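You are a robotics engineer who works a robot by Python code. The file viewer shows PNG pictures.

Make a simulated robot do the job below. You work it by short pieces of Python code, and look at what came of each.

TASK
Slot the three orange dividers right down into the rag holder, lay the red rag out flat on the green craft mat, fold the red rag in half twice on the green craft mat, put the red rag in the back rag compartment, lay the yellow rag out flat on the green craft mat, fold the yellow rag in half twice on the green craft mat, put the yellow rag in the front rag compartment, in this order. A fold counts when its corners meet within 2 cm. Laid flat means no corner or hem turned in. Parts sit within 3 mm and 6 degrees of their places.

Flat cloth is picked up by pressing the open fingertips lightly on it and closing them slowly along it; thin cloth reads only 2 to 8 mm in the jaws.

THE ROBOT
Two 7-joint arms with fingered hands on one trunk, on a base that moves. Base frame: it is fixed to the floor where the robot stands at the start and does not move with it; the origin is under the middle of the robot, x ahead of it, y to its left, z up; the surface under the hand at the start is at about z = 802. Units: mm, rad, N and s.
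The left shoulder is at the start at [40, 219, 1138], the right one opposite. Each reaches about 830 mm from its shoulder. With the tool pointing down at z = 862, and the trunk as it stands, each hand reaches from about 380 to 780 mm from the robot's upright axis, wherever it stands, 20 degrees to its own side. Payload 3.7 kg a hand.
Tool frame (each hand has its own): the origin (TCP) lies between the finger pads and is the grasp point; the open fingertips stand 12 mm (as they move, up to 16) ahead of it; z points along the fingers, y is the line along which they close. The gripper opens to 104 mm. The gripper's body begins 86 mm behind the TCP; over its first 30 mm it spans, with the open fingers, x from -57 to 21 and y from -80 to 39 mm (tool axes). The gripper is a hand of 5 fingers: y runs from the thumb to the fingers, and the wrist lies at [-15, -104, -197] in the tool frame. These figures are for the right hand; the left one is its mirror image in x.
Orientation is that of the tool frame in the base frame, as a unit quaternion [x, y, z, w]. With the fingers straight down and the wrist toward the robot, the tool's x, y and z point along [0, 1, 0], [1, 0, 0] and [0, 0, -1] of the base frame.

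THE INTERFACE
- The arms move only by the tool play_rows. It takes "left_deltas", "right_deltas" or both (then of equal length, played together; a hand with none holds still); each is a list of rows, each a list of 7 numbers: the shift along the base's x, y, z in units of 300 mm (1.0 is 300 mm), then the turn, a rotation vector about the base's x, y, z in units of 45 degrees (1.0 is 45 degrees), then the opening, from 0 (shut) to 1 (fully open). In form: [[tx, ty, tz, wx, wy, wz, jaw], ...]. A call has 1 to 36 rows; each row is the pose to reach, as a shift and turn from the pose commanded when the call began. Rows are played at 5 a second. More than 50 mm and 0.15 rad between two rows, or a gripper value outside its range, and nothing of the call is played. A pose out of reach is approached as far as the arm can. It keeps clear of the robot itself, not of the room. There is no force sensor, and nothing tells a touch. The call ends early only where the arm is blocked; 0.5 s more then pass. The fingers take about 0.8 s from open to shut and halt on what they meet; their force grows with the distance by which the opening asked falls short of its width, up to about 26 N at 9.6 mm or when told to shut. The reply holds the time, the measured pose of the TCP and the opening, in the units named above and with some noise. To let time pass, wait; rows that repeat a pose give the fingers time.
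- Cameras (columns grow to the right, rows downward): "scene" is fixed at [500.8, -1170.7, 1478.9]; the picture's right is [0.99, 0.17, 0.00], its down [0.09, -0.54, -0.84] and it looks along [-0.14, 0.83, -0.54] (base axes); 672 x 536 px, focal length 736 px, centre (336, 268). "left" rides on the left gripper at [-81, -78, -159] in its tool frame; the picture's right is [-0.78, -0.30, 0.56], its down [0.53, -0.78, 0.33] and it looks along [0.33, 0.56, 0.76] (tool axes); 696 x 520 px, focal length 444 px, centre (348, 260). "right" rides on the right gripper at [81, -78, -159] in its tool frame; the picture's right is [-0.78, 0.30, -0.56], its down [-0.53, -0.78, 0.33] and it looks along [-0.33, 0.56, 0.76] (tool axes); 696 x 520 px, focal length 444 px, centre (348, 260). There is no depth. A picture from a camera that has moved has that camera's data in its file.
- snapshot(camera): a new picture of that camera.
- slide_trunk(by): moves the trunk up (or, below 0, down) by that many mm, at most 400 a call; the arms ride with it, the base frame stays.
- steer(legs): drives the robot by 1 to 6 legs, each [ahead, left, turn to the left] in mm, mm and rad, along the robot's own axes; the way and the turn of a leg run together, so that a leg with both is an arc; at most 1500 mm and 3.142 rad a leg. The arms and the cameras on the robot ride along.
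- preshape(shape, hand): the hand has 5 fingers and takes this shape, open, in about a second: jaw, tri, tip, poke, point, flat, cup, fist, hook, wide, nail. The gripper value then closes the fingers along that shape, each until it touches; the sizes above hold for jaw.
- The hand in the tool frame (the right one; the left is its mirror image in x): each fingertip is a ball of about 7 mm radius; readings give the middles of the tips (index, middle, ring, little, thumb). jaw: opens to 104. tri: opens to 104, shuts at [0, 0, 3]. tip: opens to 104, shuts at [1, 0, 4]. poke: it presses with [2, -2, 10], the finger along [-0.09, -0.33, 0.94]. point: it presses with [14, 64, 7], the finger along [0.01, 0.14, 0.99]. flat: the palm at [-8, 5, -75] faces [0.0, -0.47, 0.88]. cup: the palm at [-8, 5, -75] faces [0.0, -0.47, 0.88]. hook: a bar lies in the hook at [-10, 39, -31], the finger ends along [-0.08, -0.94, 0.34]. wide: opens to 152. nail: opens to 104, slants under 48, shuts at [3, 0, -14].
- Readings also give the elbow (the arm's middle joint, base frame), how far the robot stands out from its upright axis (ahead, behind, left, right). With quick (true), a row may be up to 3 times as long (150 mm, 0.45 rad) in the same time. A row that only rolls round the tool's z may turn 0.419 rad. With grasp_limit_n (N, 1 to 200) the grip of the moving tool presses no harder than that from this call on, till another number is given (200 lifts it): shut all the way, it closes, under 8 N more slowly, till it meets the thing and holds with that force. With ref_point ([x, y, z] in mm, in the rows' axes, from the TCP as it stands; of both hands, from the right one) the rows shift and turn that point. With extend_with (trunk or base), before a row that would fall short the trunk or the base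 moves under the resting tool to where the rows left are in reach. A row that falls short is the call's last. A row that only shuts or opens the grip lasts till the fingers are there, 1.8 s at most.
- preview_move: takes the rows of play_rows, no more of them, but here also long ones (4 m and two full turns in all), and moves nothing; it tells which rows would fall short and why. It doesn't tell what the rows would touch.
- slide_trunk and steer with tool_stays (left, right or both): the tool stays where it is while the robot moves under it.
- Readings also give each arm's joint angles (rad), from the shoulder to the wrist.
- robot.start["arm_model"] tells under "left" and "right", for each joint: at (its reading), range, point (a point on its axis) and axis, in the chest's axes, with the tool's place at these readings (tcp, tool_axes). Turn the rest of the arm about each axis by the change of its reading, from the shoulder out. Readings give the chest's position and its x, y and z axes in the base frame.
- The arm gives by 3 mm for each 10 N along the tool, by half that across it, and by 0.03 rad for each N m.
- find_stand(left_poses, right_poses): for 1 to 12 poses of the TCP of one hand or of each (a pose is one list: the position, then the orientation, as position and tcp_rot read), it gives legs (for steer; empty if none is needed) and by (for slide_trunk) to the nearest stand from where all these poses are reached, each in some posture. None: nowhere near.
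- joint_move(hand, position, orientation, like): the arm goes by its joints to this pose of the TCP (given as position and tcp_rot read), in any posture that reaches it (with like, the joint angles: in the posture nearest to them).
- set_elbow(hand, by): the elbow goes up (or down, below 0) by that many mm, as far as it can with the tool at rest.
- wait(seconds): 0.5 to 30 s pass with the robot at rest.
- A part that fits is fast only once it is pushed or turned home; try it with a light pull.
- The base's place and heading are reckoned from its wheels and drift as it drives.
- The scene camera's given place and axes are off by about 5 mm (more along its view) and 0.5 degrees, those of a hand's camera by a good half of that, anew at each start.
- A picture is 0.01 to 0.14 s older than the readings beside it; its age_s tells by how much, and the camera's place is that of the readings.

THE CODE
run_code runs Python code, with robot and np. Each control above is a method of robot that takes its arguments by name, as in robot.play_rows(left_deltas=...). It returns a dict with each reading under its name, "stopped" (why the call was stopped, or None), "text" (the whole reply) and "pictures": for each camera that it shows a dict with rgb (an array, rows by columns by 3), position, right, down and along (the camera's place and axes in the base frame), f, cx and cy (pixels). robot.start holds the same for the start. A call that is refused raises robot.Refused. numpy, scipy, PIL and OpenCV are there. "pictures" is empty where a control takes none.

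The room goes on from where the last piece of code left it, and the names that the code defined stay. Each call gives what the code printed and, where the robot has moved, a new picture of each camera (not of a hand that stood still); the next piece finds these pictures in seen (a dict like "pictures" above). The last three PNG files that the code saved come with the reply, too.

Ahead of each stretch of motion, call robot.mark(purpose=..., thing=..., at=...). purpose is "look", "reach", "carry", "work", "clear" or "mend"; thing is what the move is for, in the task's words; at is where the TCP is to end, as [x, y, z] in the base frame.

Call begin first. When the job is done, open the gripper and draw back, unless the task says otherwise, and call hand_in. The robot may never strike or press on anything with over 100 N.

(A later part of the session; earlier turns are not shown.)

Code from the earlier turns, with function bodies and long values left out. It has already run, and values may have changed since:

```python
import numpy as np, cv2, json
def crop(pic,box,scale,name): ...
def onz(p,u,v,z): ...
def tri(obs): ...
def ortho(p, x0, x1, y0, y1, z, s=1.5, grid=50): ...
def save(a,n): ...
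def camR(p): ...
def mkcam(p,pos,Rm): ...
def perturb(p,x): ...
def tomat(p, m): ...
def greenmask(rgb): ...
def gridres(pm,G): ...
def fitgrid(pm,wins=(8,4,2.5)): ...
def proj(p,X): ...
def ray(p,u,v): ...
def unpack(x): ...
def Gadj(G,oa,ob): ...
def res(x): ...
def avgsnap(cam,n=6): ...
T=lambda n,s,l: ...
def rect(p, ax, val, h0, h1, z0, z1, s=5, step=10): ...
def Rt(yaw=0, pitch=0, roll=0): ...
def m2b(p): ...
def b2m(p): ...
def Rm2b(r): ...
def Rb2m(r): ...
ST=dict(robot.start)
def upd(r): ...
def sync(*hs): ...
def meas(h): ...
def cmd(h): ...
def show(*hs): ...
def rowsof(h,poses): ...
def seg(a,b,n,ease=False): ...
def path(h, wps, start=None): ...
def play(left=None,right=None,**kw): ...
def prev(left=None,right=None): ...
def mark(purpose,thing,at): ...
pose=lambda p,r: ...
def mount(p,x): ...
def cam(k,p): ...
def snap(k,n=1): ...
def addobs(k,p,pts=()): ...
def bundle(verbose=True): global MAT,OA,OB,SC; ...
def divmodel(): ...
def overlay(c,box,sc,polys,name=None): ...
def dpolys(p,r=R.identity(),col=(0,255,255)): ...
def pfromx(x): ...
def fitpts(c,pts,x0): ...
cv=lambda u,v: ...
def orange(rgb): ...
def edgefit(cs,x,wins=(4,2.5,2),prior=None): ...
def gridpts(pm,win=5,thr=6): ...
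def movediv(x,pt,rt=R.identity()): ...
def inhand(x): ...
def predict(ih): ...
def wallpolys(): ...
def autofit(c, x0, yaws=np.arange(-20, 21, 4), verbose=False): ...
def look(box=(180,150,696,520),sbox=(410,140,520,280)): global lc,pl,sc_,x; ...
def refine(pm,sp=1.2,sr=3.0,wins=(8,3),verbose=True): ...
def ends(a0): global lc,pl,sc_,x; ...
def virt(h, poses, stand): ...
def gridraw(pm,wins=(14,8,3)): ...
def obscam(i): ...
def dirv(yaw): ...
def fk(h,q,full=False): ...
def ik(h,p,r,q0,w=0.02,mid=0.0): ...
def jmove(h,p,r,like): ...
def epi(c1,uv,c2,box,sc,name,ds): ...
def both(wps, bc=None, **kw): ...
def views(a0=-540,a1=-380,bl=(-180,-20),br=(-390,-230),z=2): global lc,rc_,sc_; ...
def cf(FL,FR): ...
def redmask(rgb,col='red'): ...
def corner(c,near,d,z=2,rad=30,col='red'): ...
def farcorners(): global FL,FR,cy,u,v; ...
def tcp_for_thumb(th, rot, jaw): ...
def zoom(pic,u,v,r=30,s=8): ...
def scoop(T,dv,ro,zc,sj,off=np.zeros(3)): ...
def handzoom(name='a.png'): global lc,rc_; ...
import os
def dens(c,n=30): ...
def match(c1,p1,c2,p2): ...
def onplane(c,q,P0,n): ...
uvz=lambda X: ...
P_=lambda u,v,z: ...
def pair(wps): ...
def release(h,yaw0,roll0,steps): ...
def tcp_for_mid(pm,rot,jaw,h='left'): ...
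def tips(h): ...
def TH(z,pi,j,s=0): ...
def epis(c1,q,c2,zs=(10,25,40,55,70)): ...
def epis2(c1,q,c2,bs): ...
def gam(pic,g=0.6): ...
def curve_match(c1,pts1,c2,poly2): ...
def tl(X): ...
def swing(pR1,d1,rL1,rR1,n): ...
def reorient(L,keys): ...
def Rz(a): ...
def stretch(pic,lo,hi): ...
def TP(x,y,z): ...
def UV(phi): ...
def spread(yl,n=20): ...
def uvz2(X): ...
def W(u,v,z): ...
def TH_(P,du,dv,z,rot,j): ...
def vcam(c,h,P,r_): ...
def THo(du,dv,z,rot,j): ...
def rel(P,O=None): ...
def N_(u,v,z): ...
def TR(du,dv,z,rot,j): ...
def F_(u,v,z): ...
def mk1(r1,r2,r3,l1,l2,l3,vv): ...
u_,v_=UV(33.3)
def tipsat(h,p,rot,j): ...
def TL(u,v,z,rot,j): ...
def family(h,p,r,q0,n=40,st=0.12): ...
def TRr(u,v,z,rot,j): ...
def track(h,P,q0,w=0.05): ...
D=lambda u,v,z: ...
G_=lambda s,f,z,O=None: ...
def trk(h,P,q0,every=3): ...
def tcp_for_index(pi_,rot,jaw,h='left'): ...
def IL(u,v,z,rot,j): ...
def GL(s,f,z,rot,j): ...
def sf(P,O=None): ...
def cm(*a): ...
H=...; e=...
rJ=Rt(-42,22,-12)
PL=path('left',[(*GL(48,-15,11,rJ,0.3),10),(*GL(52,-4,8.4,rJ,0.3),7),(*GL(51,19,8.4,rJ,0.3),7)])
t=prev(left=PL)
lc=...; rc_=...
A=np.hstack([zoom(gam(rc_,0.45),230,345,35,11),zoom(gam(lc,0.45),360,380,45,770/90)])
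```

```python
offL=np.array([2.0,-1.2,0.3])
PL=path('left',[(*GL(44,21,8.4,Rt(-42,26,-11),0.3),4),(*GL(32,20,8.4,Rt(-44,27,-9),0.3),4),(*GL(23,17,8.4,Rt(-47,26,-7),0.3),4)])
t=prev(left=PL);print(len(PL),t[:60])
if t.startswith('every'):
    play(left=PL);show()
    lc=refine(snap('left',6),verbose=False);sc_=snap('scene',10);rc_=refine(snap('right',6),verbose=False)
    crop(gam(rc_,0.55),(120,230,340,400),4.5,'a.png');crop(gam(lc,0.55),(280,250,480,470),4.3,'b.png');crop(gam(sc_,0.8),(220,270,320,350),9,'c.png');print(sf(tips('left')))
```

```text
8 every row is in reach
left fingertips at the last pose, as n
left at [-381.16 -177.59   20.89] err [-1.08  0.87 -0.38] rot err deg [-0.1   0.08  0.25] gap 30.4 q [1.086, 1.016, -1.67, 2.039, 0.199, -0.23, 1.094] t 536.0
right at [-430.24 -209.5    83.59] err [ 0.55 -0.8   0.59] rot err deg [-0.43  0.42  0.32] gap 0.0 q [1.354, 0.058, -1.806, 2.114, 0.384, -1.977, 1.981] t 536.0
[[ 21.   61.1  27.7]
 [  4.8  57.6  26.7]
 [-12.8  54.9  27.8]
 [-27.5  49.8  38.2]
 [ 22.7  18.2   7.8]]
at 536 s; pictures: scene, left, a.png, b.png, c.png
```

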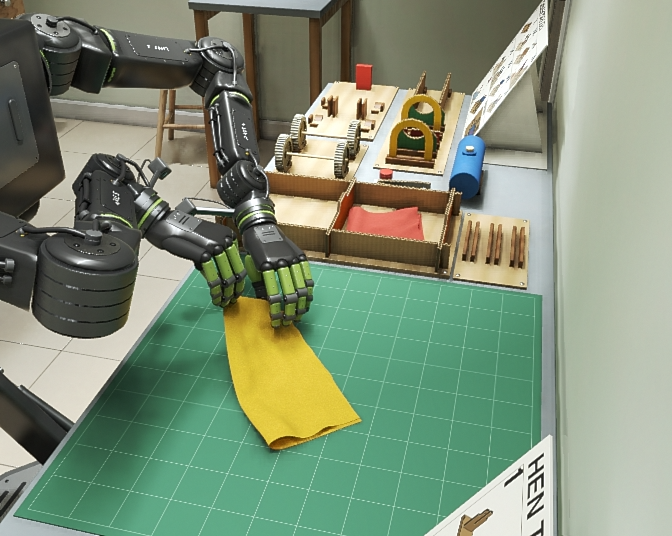

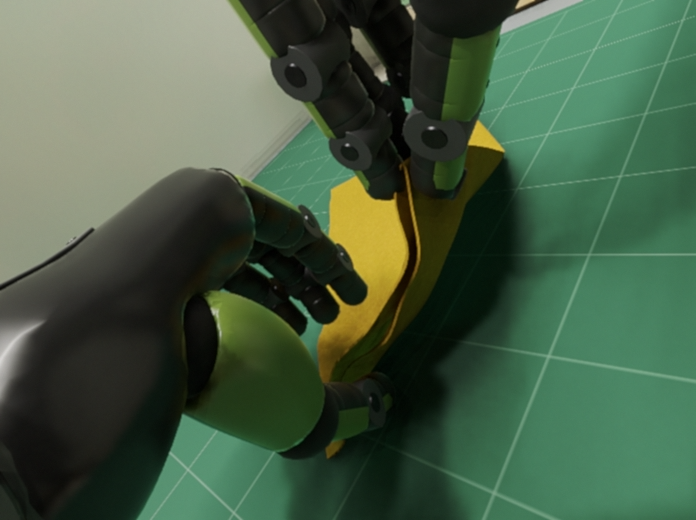

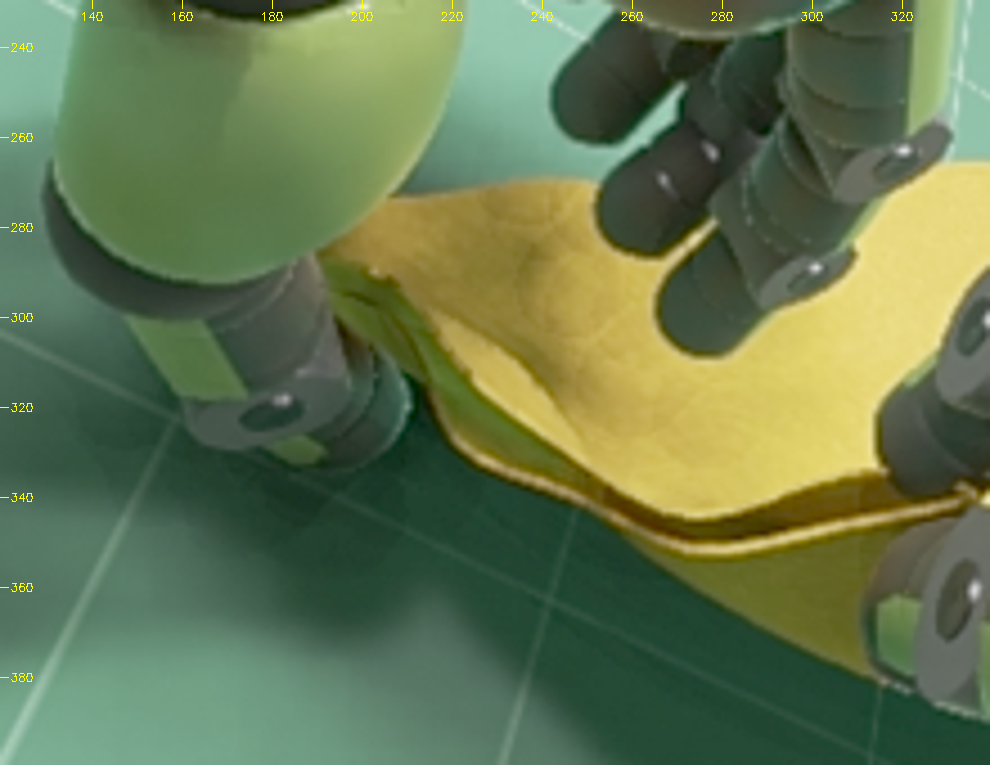

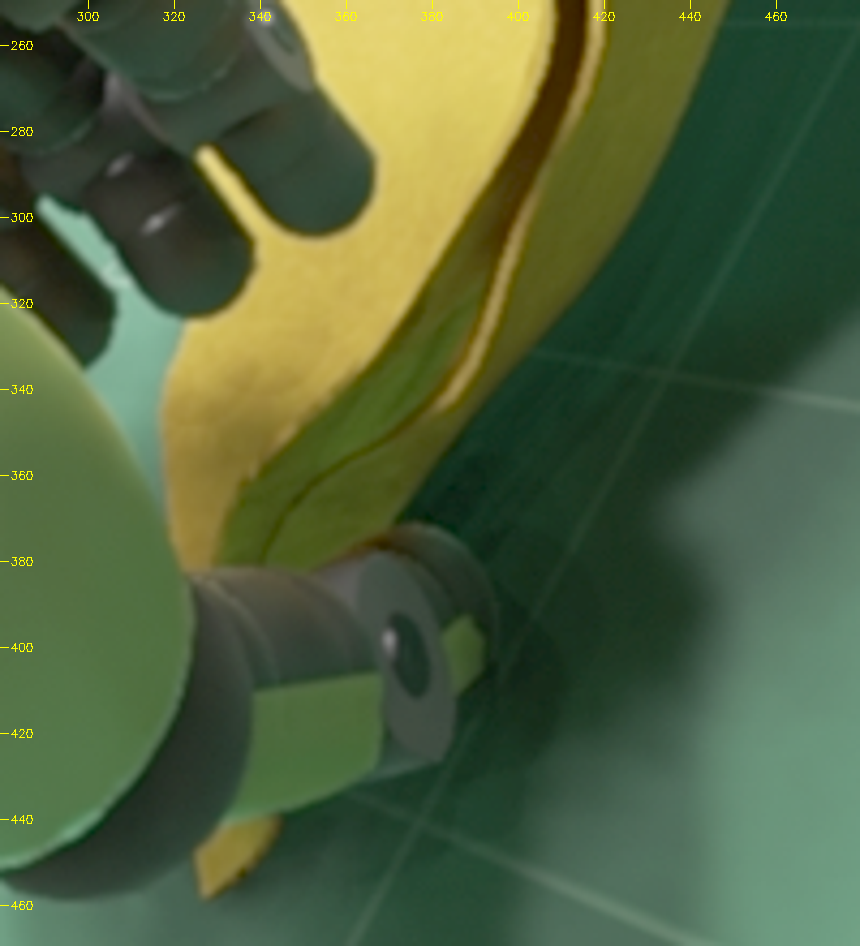

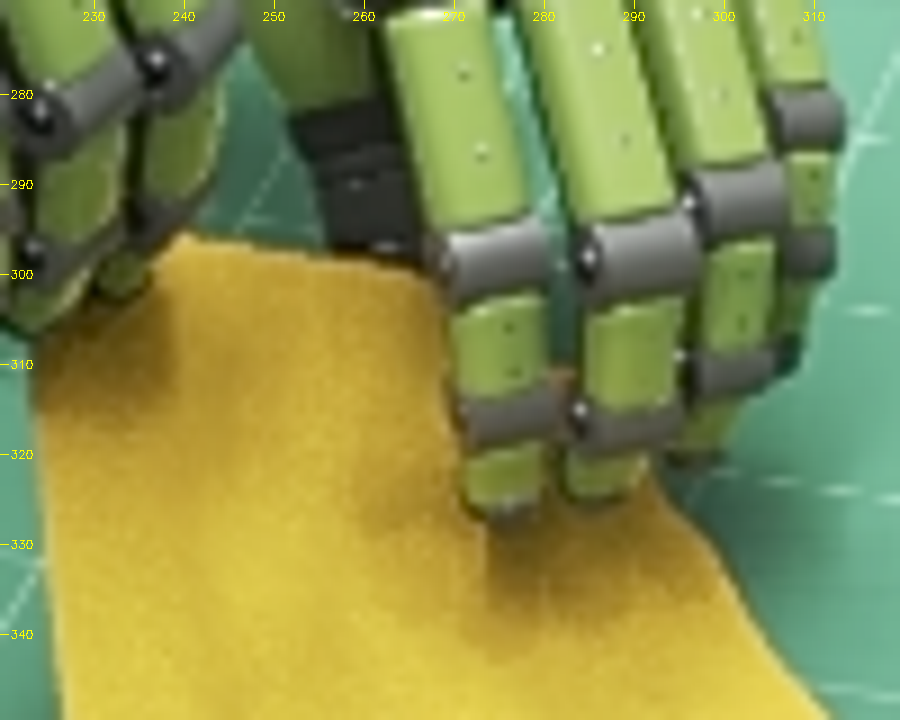

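```python
H,e=cm(lc,[(340,380),(344,369),(352,361),(368,353),(384,343),(393,325),(402,297)],rc_,[(192,290),(199,294),(207,302),(213,314),(220,327),(232,334),(250,341),(275,351)]);print('bot',sf(H),e)
H,e=cm(lc,[(329,380),(332,367),(337,359),(350,347),(368,330),(385,305)],rc_,[(190,285),(200,288),(208,292),(215,301),(225,314),(240,326),(258,340),(275,344)]);print('top',sf(H),e)
print('corner',sf(onz(lc,327,459,1.5)),sf(onz(lc,344,441,2)),'far hem',sf([onz(lc,*q,6) for q in ((322,380),(318,360),(317,342),(323,322))]))
print(tri([(lc,338,358),(rc_,207,291),(sc_,268,300.5)]))
```

```text
bot [[16.6 14.3 26.2]
 [24.6 10.3 34.9]
 [29.2 10.6 37. ]
 [35.2 12.4 36.2]
 [41.9 13.5 37.1]
 [48.2 15.  41.9]
 [56.4 16.2 50.6]] ['0.0', '0.0', '0.0', '0.0', '0.0', '0.0', '0.0']
top [[16.2 10.2 32.3]
 [22.1  9.3 38.8]
 [25.2 10.5 40.4]
 [32.  11.2 42.9]
 [40.5 13.3 45.2]
 [50.2 15.5 50.7]] ['0.0', '0.0', '0.0', '0.2', '0.0', '0.0']
corner [-4.2  0.3  1.5] [3.6 5.8 2. ] far hem [[ -9.4  37.5   6. ]
 [-13.9  51.2   6. ]
 [-16.8  64.2   6. ]
 [-15.1  78.    6. ]]
(array([-395. , -158.6,   36.3]), [2.6, 1.5, 3.0])
at 536 s; pictures: none, as the robot has not moved
```

```python
p0,r0=cmd('right');PR=seg((p0,r0,0.0),(p0-20*v_-3*u_+[0,0,-6],Rt(-2,20,0),0.0),5)
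PL=seg((*cmd('left'),0.3),GL(14,19,13,Rt(-48,26,-6),0.3),5)
t=prev(left=PL,right=PR);print(len(PL),t[:300])
if t.startswith('every'):
    play(left=PL,right=PR);show()
    lc=refine(snap('left',6),verbose=False);sc_=snap('scene',10);rc_=refine(snap('right',6),verbose=False)
    crop(gam(rc_,0.55),(130,200,350,380),4.5,'a.png');crop(gam(lc,0.55),(280,250,480,470),4.3,'b.png');crop(gam(sc_,0.8),(220,270,320,350),9,'c.png');print(sf(tips('left')))
```

```text
5 every row is in reach
left fingertips at the last pose, as now bent (base frame): [[290.0, -345.0, 836.0], [304.0, -334.0, 834.0], [317.0, -324.0, 837.0], [328.0, -313.0, 847.0], [270.0, -308.0, 816.0]]
right fingertips at the last pose, as now bent (base frame): [[212.0, -361.0, 878.0], [210.0, -37
left at [-374.17 -173.07   26.69] err [-2.43  2.4   0.81] rot err deg [-0.18  0.17  0.21] gap 30.1 q [1.145, 1.016, -1.712, 2.019, 0.234, -0.208, 1.073] t 537.5
right at [-445.65 -223.47   78.09] err [ 0.21 -1.28  1.09] rot err deg [-0.44  0.49 -0.19] gap 0.0 q [1.337, 0.086, -1.833, 2.182, 0.358, -2.011, 2.004] t 537.5
[[ 13.   61.2  33.5]
 [ -3.2  57.8  32.7]
 [-20.8  55.3  34. ]
 [-35.5  50.4  44.6]
 [ 14.   18.2  13.5]]
at 537 s; pictures: scene, right, left, a.png, b.png, c.png
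```

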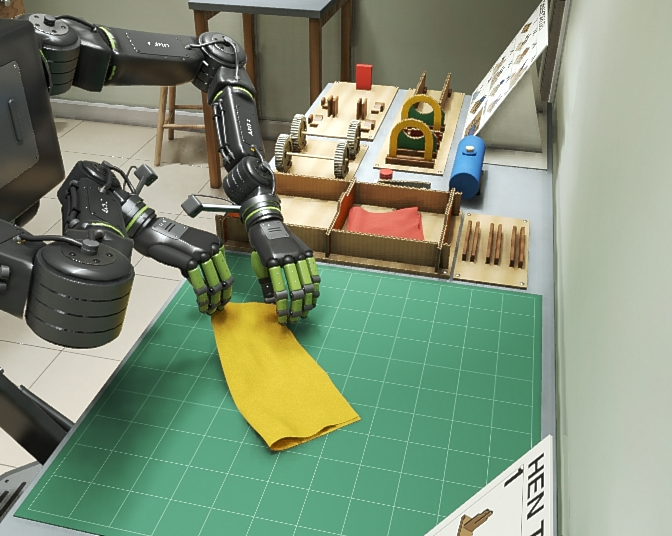

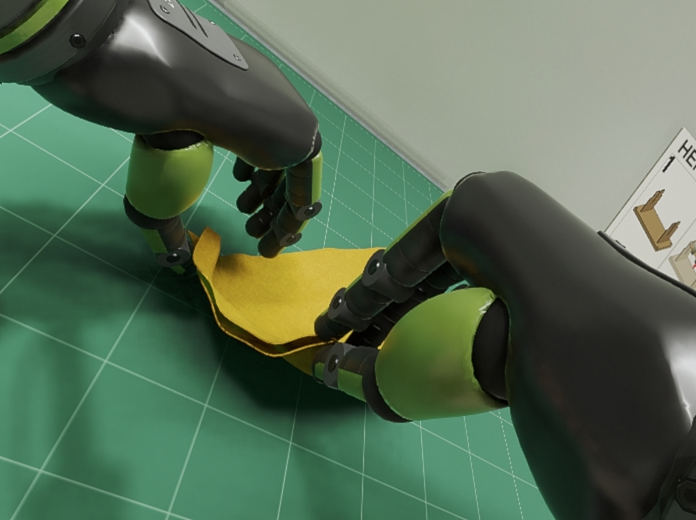

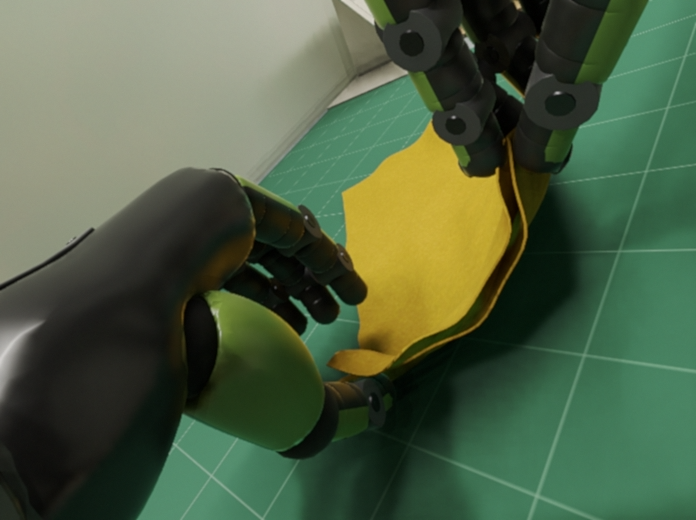

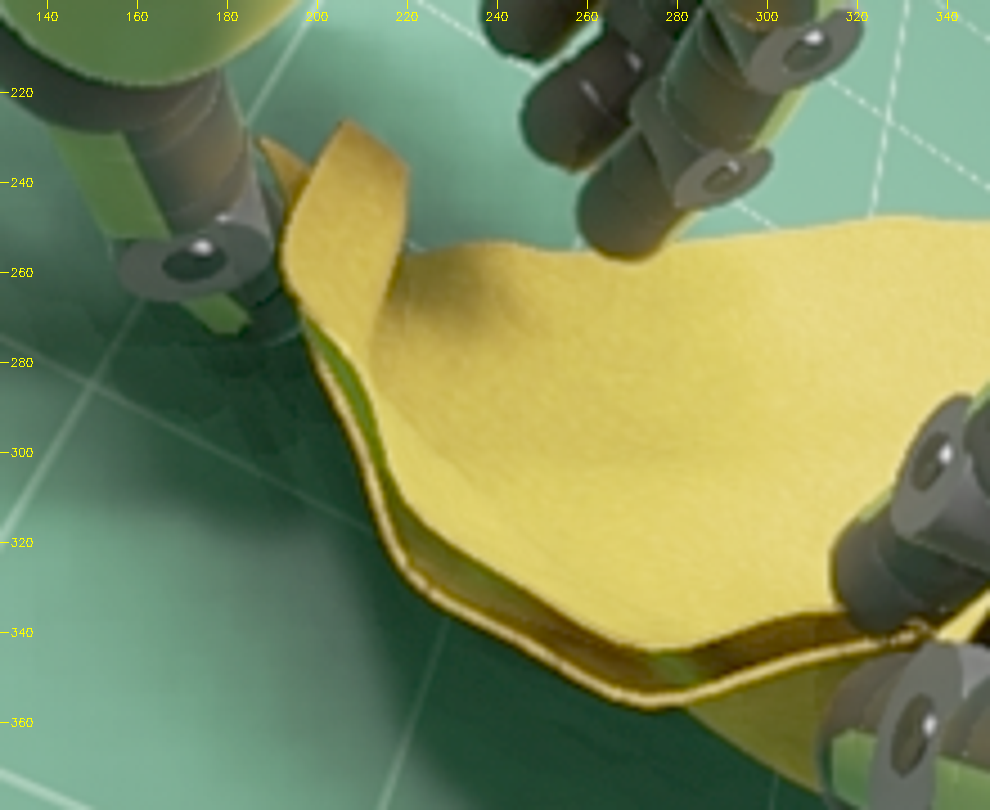

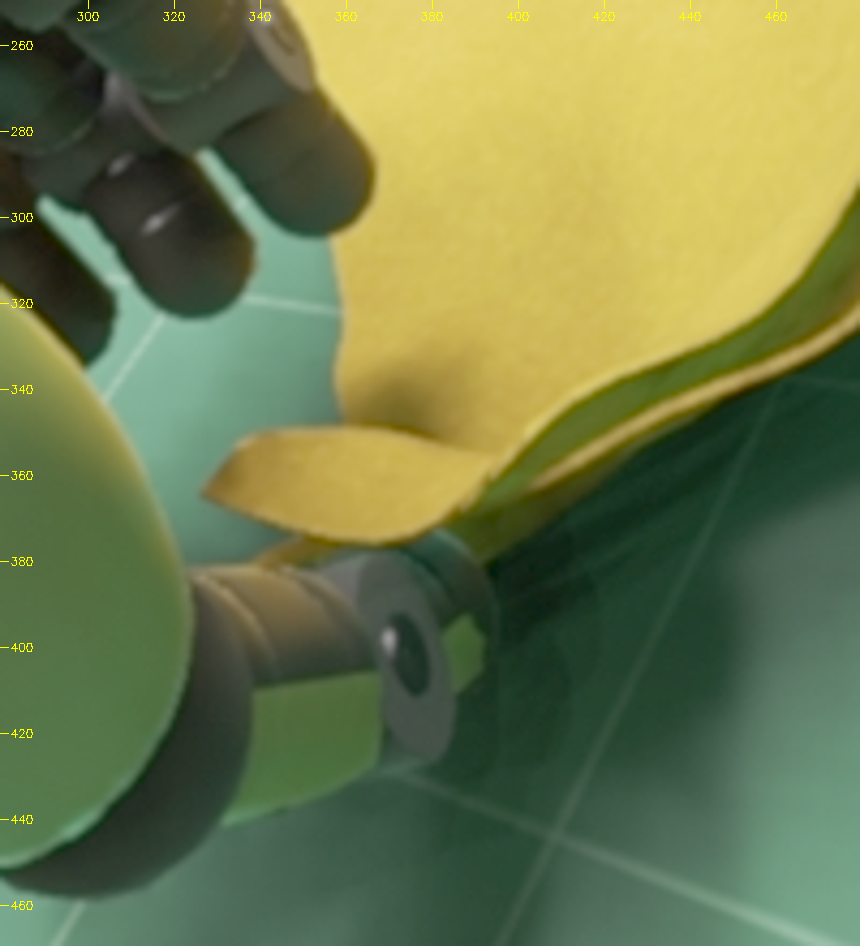

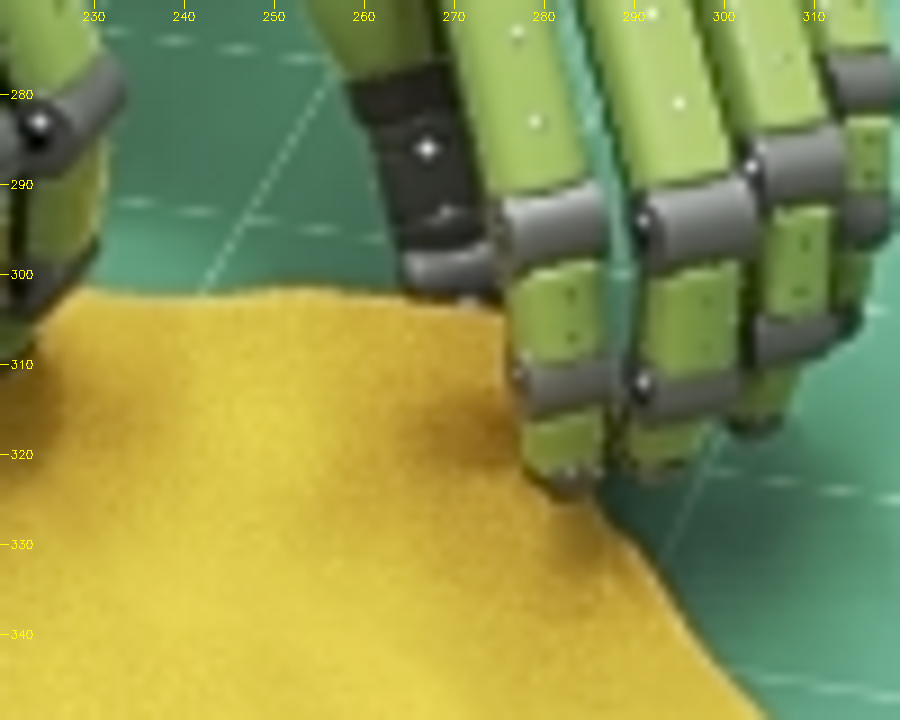

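```python
for nm,o in (('top corner',[(lc,327,364),(rc_,207,226.5)]),('top ridge',[(lc,339,350),(rc_,220.5,237)]),('bot corner',[(lc,337,381),(rc_,187,230.5)])):
    X=tri(o);print(nm,sf(X[0]),X[1],proj(lc,X[0]).round())
H,e=cm(rc_,[(220,248),(217.5,257),(228,254.5),(240,253.5),(255,256),(280,253),(320,248)],lc,[(339,350),(350,349),(359,348),(357,337),(359,322),(357,303),(350,265),(345,230),(343,195)]);print('far hem',sf(H),e)
H,e=cm(lc,[(345,372),(365,377),(380,373),(392,360),(410,341),(440,329)],rc_,[(207,226.5),(198,238),(192,256),(196,268),(206,279),(212,295),(218,311),(240,329)]);print('top left hem',sf(H),e)
H,e=cm(lc,[(390,368),(405,361),(430,347),(460,335)],rc_,[(187,231),(194,250),(196,270),(201,282),(211,300),(215,318),(222,329),(250,346)]);print('bot left hem',sf(H),e)
A=np.hstack([zoom(gam(rc_,0.45),205,255,35,11),zoom(gam(lc,0.45),362,368,45,770/90)]);os.remove('t.png');save(A,'a.png')
```

```text
top corner [-0.4 25.3 32.6] [0.1, 0.1] [327. 364.]
top ridge [ 0.9 36.4 27.2] [0.2, 0.2] [339. 350.]
bot corner [11.8  7.2 40.6] [0.3, 0.3] [336. 381.]
far hem [[  9.4  33.5  27.3]
 [ 12.9  31.9  26.7]
 [ -0.1  50.5  11. ]
 [-23.8  82.5 -16.8]
 [-67.4 144.4 -72.1]
 [ -6.9  94.6   9.3]
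 [-10.6 129.5  15.8]] ['0.0', '4.0', '0.8', '0.0', '0.0', '0.0', '0.0']
top left hem [[ 9.4 17.4 33. ]
 [16.5 14.5 29.9]
 [23.5 13.1 30.6]
 [35.2  5.6 42.3]
 [44.8  5.1 47.9]
 [53.9  8.2 45. ]] ['0.2', '0.2', '0.0', '0.0', '0.0', '0.0']
bot left hem [[29.  11.6 33. ]
 [35.2 11.9 33.3]
 [44.8 14.5 32.9]
 [56.1 13.9 33.9]] ['0.0', '0.0', '0.0', '0.0']
at 537 s; pictures: a.png
```

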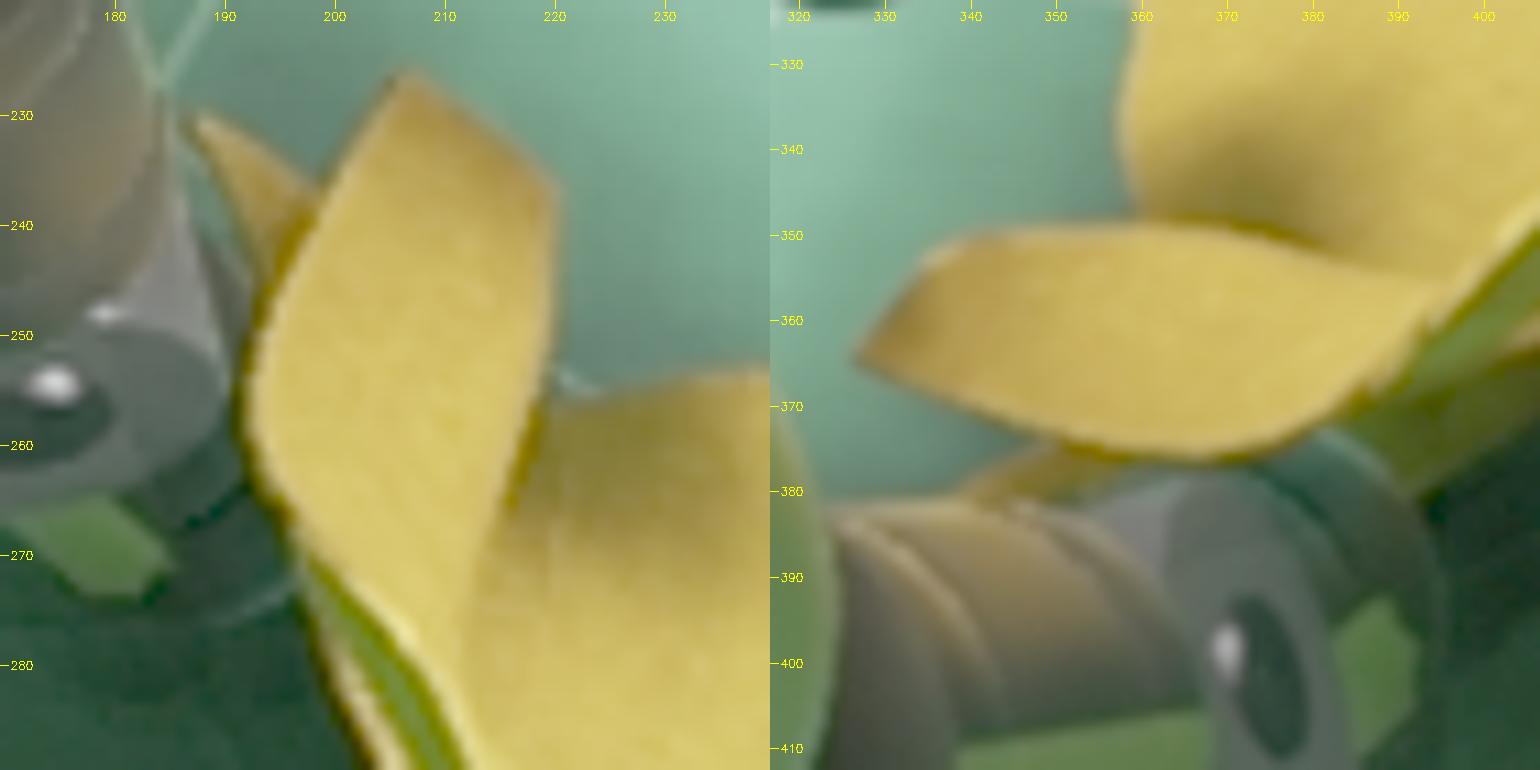

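```python
offL=np.array([2.4,-2.2,-0.5])
PL=[GL(s,f,z,Rt(-48,p,-6),j) for s,f,z,p,j in ((15,20,14.5,26,.24),(15.5,21,15.5,25,.18),(16,21.5,16,24,.12),(16,22,16.5,23,.06),(16,22.5,17,22,.01))]
PL+=[(PL[-1][0],PL[-1][1],0)]*2
play(left=PL,grasp_limit_n=9);show('left');print(ST['left_fingertips'])
lc=refine(snap('left',6),verbose=False);sc_=snap('scene',10);rc_=refine(snap('right',6),verbose=False)
crop(gam(rc_,0.55),(130,180,350,380),4.5,'a.png');crop(gam(lc,0.55),(280,250,480,420),5,'b.png');crop(gam(sc_,0.8),(220,270,320,350),9,'c.png');print(sf(tips('left')))
```

```text
left at [-381.88 -170.53   23.39] err [-1.99  0.19  1.4 ] rot err deg [-0.12 -0.31 -0.06] gap 0.3 q [1.262, 1.005, -1.833, 2.042, 0.323, -0.25, 1.042] t 539.5
[[-6.5, 4.1, 5.7], [11.0, -1.7, 2.5], [27.9, -0.2, -0.4], [43.2, 2.6, -12.2], [1.6, -6.0, 5.1]]
[[ 21.6  38.   20.3]
 [  4.9  29.4  19.4]
 [-12.2  27.8  21.1]
 [-28.2  24.1  31.5]
 [ 15.   27.6  16.3]]
at 540 s; pictures: scene, left, a.png, b.png, c.png
```

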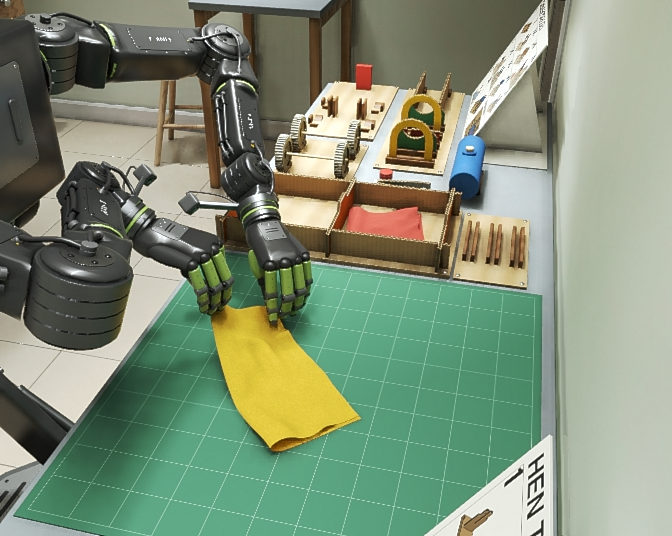

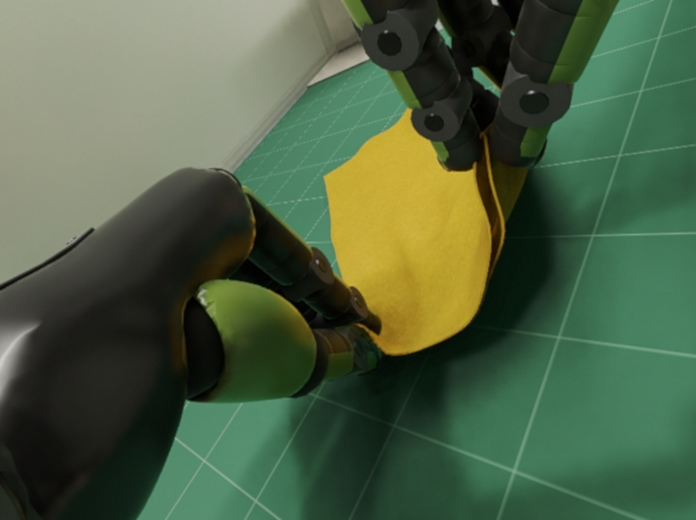

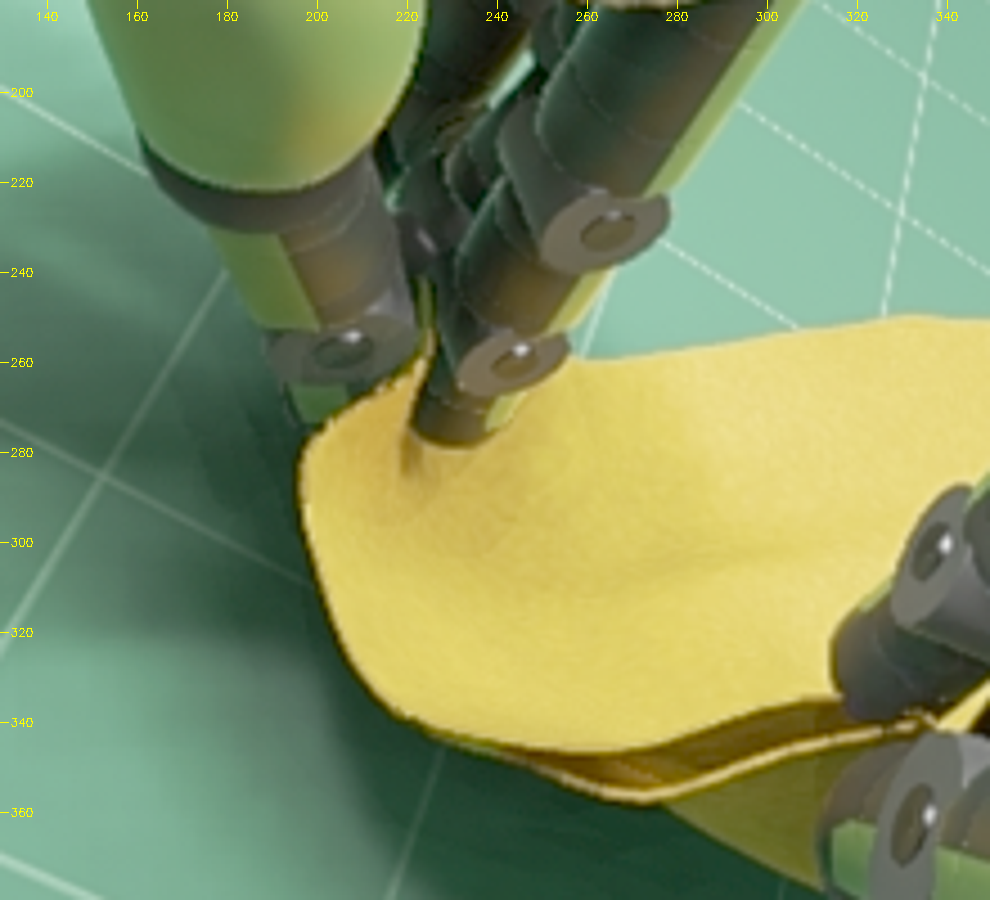

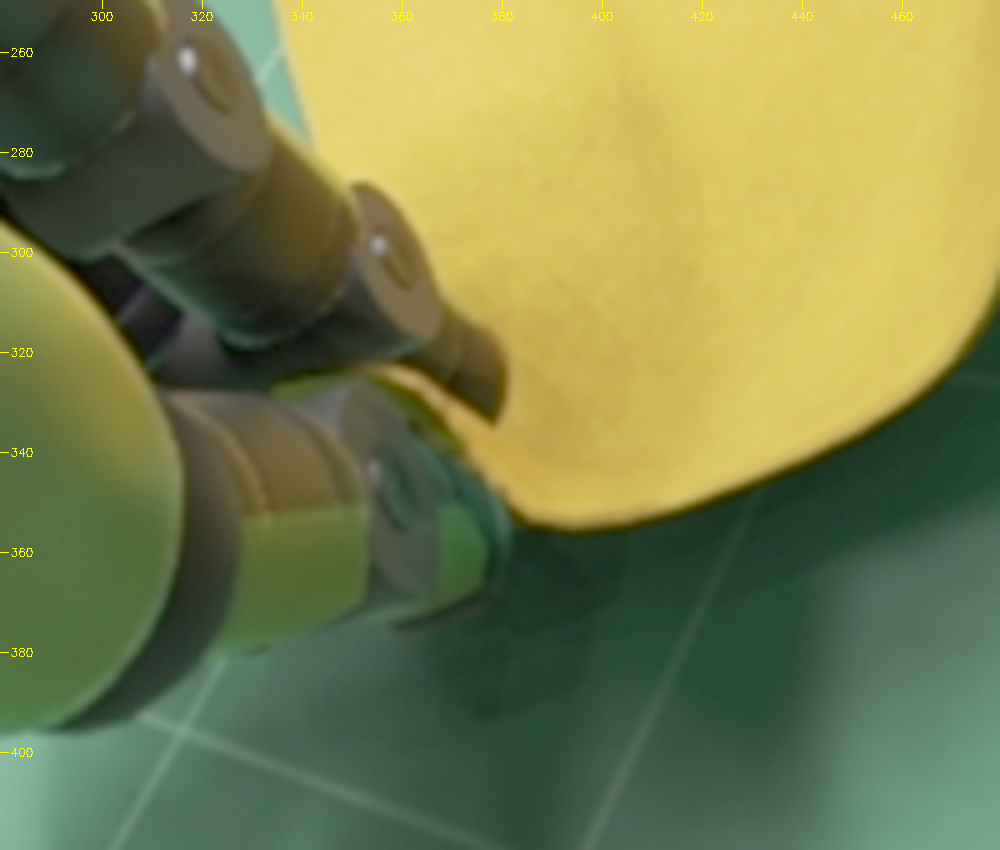

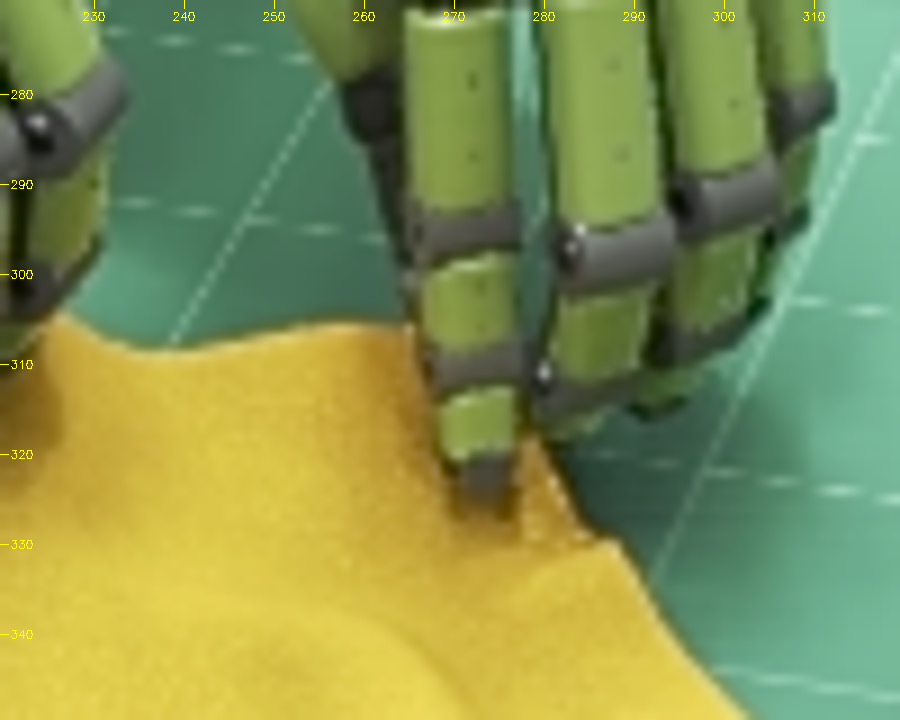

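```python
sc_=snap('scene',16)
crop(gam(sc_,0.8),(255,400,375,460),8,'a.png')
RO=tri([(sc_,360,419.5),(lc,324,176)]);print(RO,onz(sc_,360,419.5,1.5),'top',onz(sc_,357.5,417.5,3.5))
RFo=onz(sc_,269,445,7);print(RFo,onz(sc_,275,450,1.5),onz(sc_,315,437,1.5))
print('far hem',[onz(sc_,*q,3).round().tolist() for q in ((345,398),(325,370),(305,350))],'fold',[onz(sc_,*q,6).round().tolist() for q in ((256,425),(243,408))])
```

```text
(array([-215.2, -328. ,    0.7]), [0.7, 0.7]) [-215.44 -329.48    1.5 ] top [-218.91 -328.75    3.5 ]
[-313.13 -403.93    7.  ] [-305.35 -405.06    1.5 ] [-263.53 -372.6     1.5 ]
far hem [[-243.0, -297.0, 3.0], [-282.0, -249.0, 3.0], [-320.0, -214.0, 3.0]] fold [[-340.0, -375.0, 6.0], [-366.0, -350.0, 6.0]]
at 540 s; pictures: a.png
```

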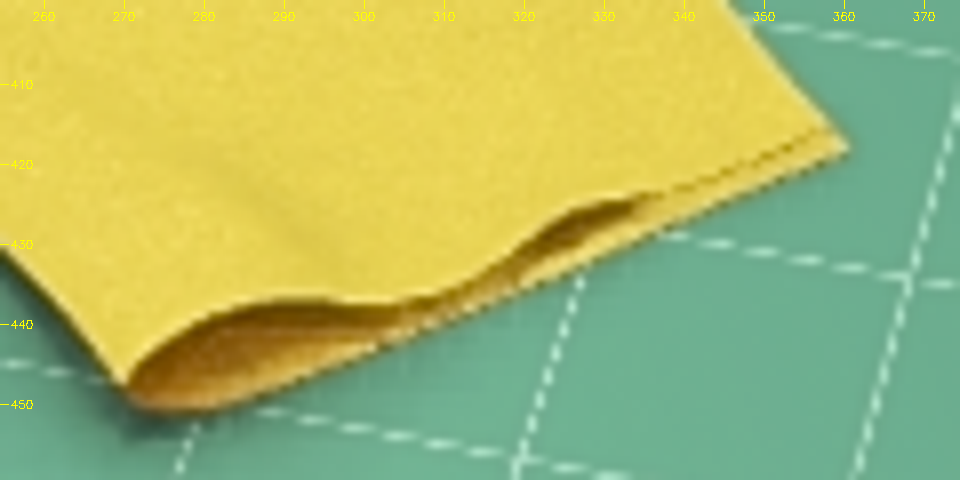

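```python
u_,v_=UV(40);RO=np.array([-214.5,-327.7,0.]);H_=lambda u,v,z:RO+u*u_+v*v_+np.array([0,0,z])
print(rel(cmd('left')[0],RO),rel(cmd('right')[0],RO))
W=[(H_(190,-19,66),Rt(-47,13,-9),H_(193,-117,90),Rt(-7,14,6),0,17),(H_(135,-12,107),Rt(-48,4,-10),H_(135,-119,118),Rt(-17,5,13),0,19)]
W2=[(H_(85,-11,77),Rt(-53,-6,-10),H_(78,-119,83),Rt(-27,-9,17),0,19),(H_(50,-11,45),Rt(-56,-12,-9),H_(40,-118,47),Rt(-34,-19,18),0,17)]
W3=[(H_(28,-11,25),Rt(-56,-14,-8),H_(16,-117,25),Rt(-36,-23,18),0,12)]
PL,PR=pair(W+W2+W3);t=prev(left=PL,right=PR);print(len(PL),t[:300])
trk('left',PL,ST['left_joint angles'],2)
if t.startswith('every'):
    PL,PR=pair(W);mark('work','yellow rag',H_(28,-11,25));play(left=PL,right=PR);show()
    lc=refine(snap('left',6),verbose=False);sc_=snap('scene',10);rc_=refine(snap('right',6),verbose=False)
    crop(gam(sc_,0.8),(210,280,400,470),5,'c.png')
```

```text
[226.6 -25.8  22. ] [ 229.5 -109.4   77. ]
19 every row is in reach
left fingertips at the last pose, as now bent (base frame): [[398.0, -476.0, 823.0], [410.0, -463.0, 824.0], [426.0, -456.0, 824.0], [442.0, -451.0, 834.0], [399.0, -464.0, 826.0]]
right fingertips at the last pose, as now bent (base frame): [[331.0, -541.0, 824.0], [318.0, -55
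   0 [ 1.4   0.95 -1.94  2.02  0.45 -0.26  1.03] 0.0 [-577.  209.  300.]
   2 [ 1.65  0.83 -2.12  1.98  0.7  -0.25  1.  ] 0.0 [-548.  185.  348.]
   4 [ 1.89  0.64 -2.33  1.9   0.96 -0.16  1.  ] 0.0 [-521.  140.  411.]
   6 [ 2.1   0.37 -2.57  1.77  0.2   0.06  2.05] 0.0 [-507.   66.  476.]
   8 [ 2.09  0.24 -2.57  1.61 -0.1   0.21  2.43] 0.0 [-497.   29.  479.]
   10 [ 2.02  0.13 -2.57  1.41 -0.14  0.37  2.5 ] 0.0 [-483.   -9.  462.]
   12 [ 1.94  0.03 -2.57  1.22 -0.17  0.5   2.54] 0.0 [-474.  -40.  439.]
   14 [ 1.85 -0.05 -2.57  1.04 -0.21  0.61  2.56] 0.0 [-468.  -65.  413.]
   16 [ 1.76 -0.12 -2.57  0.87 -0.24  0.71  2.58] 0.0 [-466.  -87.  385.]
   18 [ 1.67 -0.18 -2.57  0.69 -0.27  0.8   2.59] 0.0 [-467. -107.  357.]
left at [-311.44 -233.6   105.99] err [-0.97 -1.61 -1.01] rot err deg [ 0.21 -0.2  -0.18] gap 0.3 q [1.311, 0.642, -1.377, 1.723, 1.353, -0.904, 0.281] t 542.9
right at [-394.24 -300.29  120.29] err [-1.81  0.48  2.29] rot err deg [0.19 0.41 0.37] gap 0.0 q [1.354, 0.499, -1.515, 2.253, 0.634, -1.758, 1.986] t 542.9
at 543 s; pictures: scene, right, left, c.png
```

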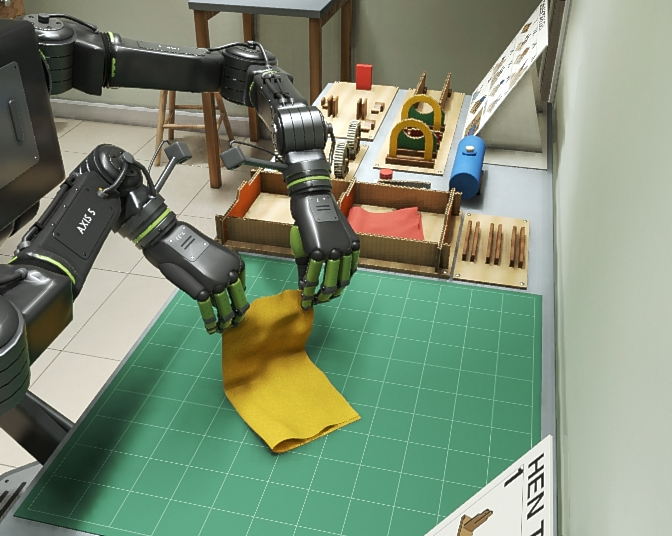

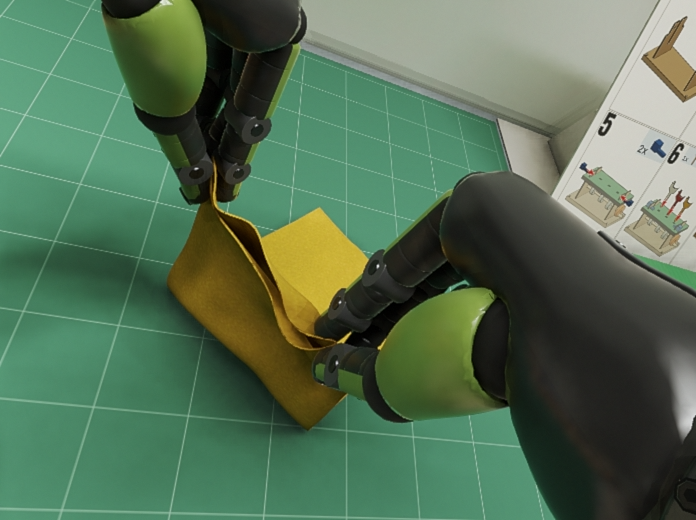

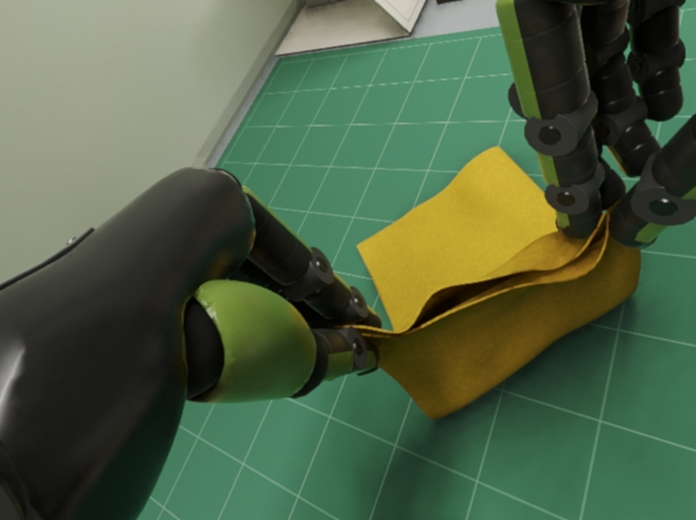

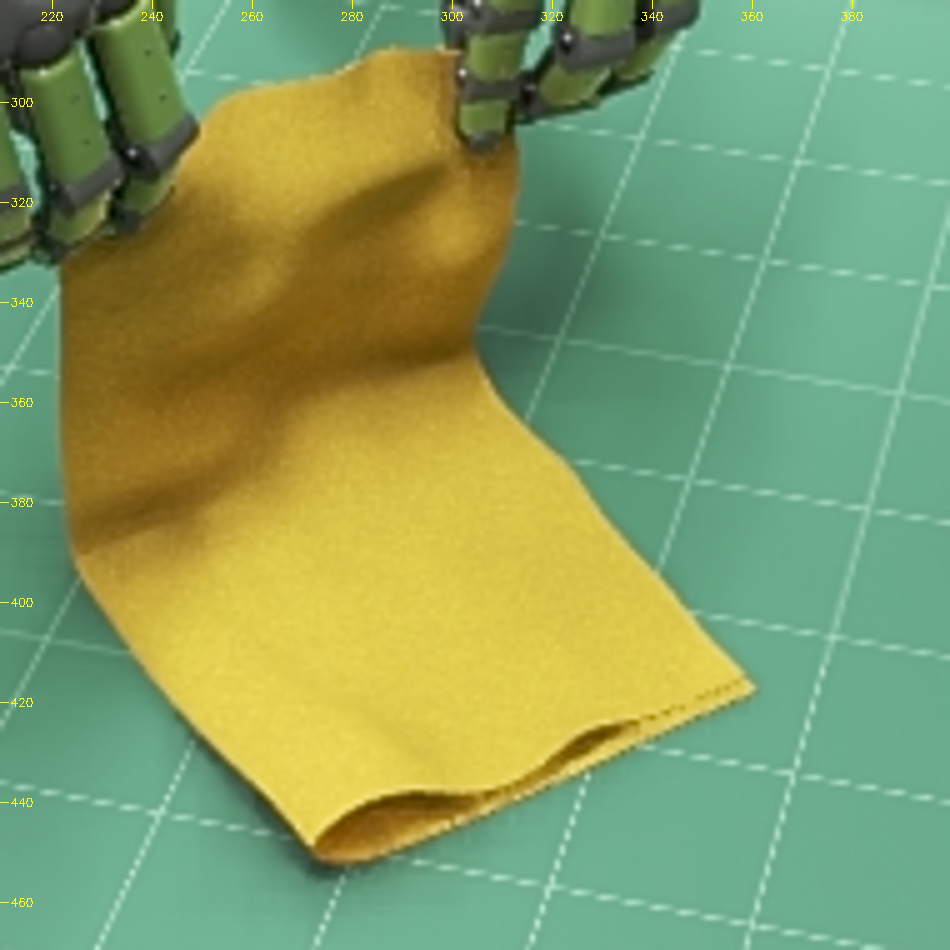

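```python
print('RO',rel(onz(sc_,360.7,417,1.5),RO),rel(onz(lc,357,245,1.5),RO),'RF',rel(onz(sc_,272.5,448.5,5),RO))
X=tri([(rc_,309,430),(sc_,224,390)]);print('near kink',rel(X[0],RO),X[1])
X=tri([(rc_,168,283),(lc,434,419)]);print('far bend',rel(X[0],RO),X[1])
X=tri([(rc_,214,160),(lc,335,327)]);print('left tip',rel(X[0],RO),X[1],rel(tips('left'),RO))
X=tri([(rc_,352,330),(lc,608,210)]);print('right tip',rel(X[0],RO),X[1],rel(tips('right'),RO))
A=np.hstack([zoom(gam(rc_,0.55),215,190,40,8),zoom(gam(lc,0.55),365,335,40,8)]);os.remove('t.png');save(A,'a.png')
```

```text
RO [2.8 1.1 1.5] [3.3 0.1 1.5] RF [  -0.4 -122.3    5. ]
near kink [ 124.  -141.     5.2] [0.2, 0.2]
far bend [149.9 -12.6   9.9] [0.5, 0.5]
left tip [131.5  -8.7 116.7] [0.0, 0.0] [[128.7 -20.6 102.6]
 [136.1  -3.4 101.6]
 [135.1  13.8 101.7]
 [133.5  31.  110.9]
 [141.2 -13.3 101.5]]
right tip [ 138.  -116.4  128. ] [4.1, 4.1] [[ 136.9 -111.9  117.4]
 [ 127.4 -125.4  111.8]
 [ 122.1 -143.1  112.8]
 [ 111.1 -155.4  123.1]
 [ 144.6 -124.2  115.8]]
at 543 s; pictures: a.png
```

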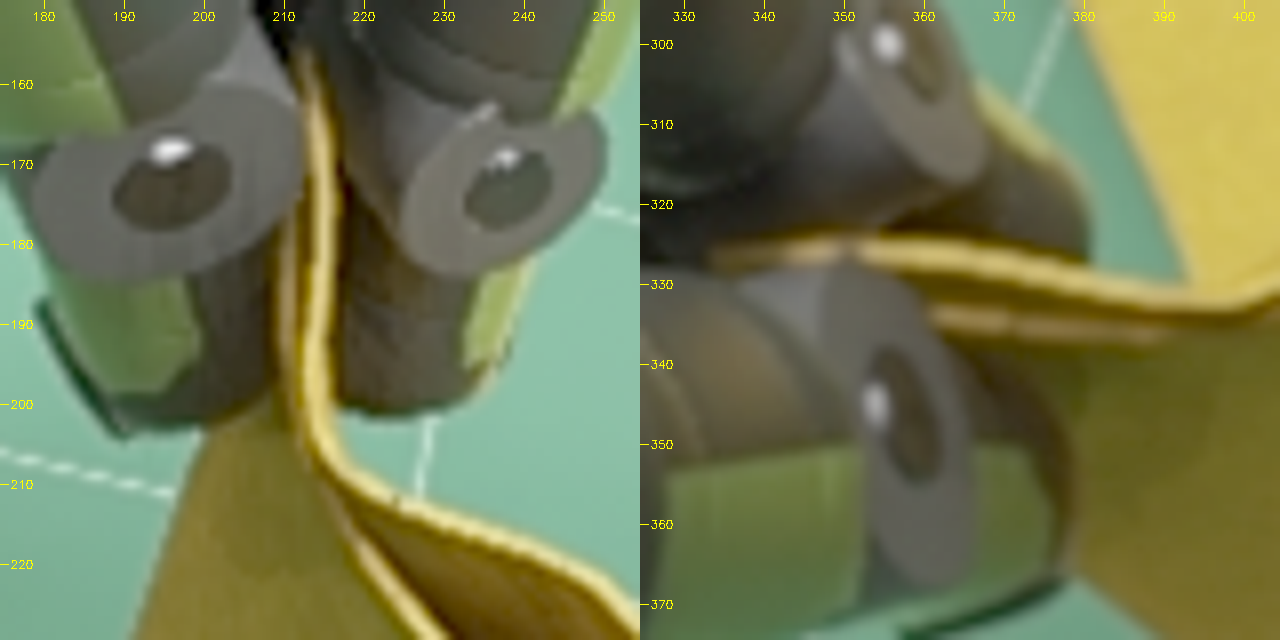

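```python
W2=[(H_(85,-9,79),Rt(-53,-6,-10),H_(78,-119,84),Rt(-27,-9,17),0,19),(H_(44,-7,42),Rt(-56,-12,-9),H_(36,-117,44),Rt(-34,-19,18),0,17),(H_(31,-6,30),Rt(-56,-14,-8),H_(24,-116,32),Rt(-36,-22,18),0,10)]
PL,PR=pair(W2);t=prev(left=PL,right=PR);print(len(PL),t[:60])
if t.startswith('every'):
    play(left=PL,right=PR);show()
    lc=refine(snap('left',6),verbose=False);sc_=snap('scene',10);rc_=refine(snap('right',6),verbose=False)
    crop(gam(sc_,0.8),(210,330,400,470),5,'c.png');save(np.hstack([ortho(lc,-420,-180,-440,-200,10,3,20),ortho(rc_,-420,-180,-440,-200,10,3,20)]),'b.png')
    print(rel(tips('left'),RO),rel(tips('right'),RO))
```

```text
10 every row is in reach
left fingertips at the last pose, as n
left at [-239.71 -305.91   29.59] err [-0.69  1.9  -0.41] rot err deg [ 0.13  0.04 -0.09] gap 0.3 q [1.34, 0.026, -1.429, 0.763, 1.538, -1.134, -0.237] t 545.9
right at [-319.31 -386.1    33.29] err [-0.52 -2.22  1.29] rot err deg [0.13 0.05 0.55] gap 0.0 q [1.185, 0.724, -1.386, 1.822, 0.962, -1.349, 1.874] t 545.9
[[ 29.6 -12.7  24.5]
 [ 34.4   5.5  26.1]
 [ 31.   22.3  26.3]
 [ 24.2  38.5  34.9]
 [ 38.9  -3.6  26.4]] [[  22.1 -110.5   30.7]
 [  19.4 -126.    24.5]
 [  20.6 -144.5   24.7]
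 [  10.3 -159.6   31.4]
 [  33.6 -120.2   33.5]]
at 546 s; pictures: scene, right, left, c.png, b.png
```

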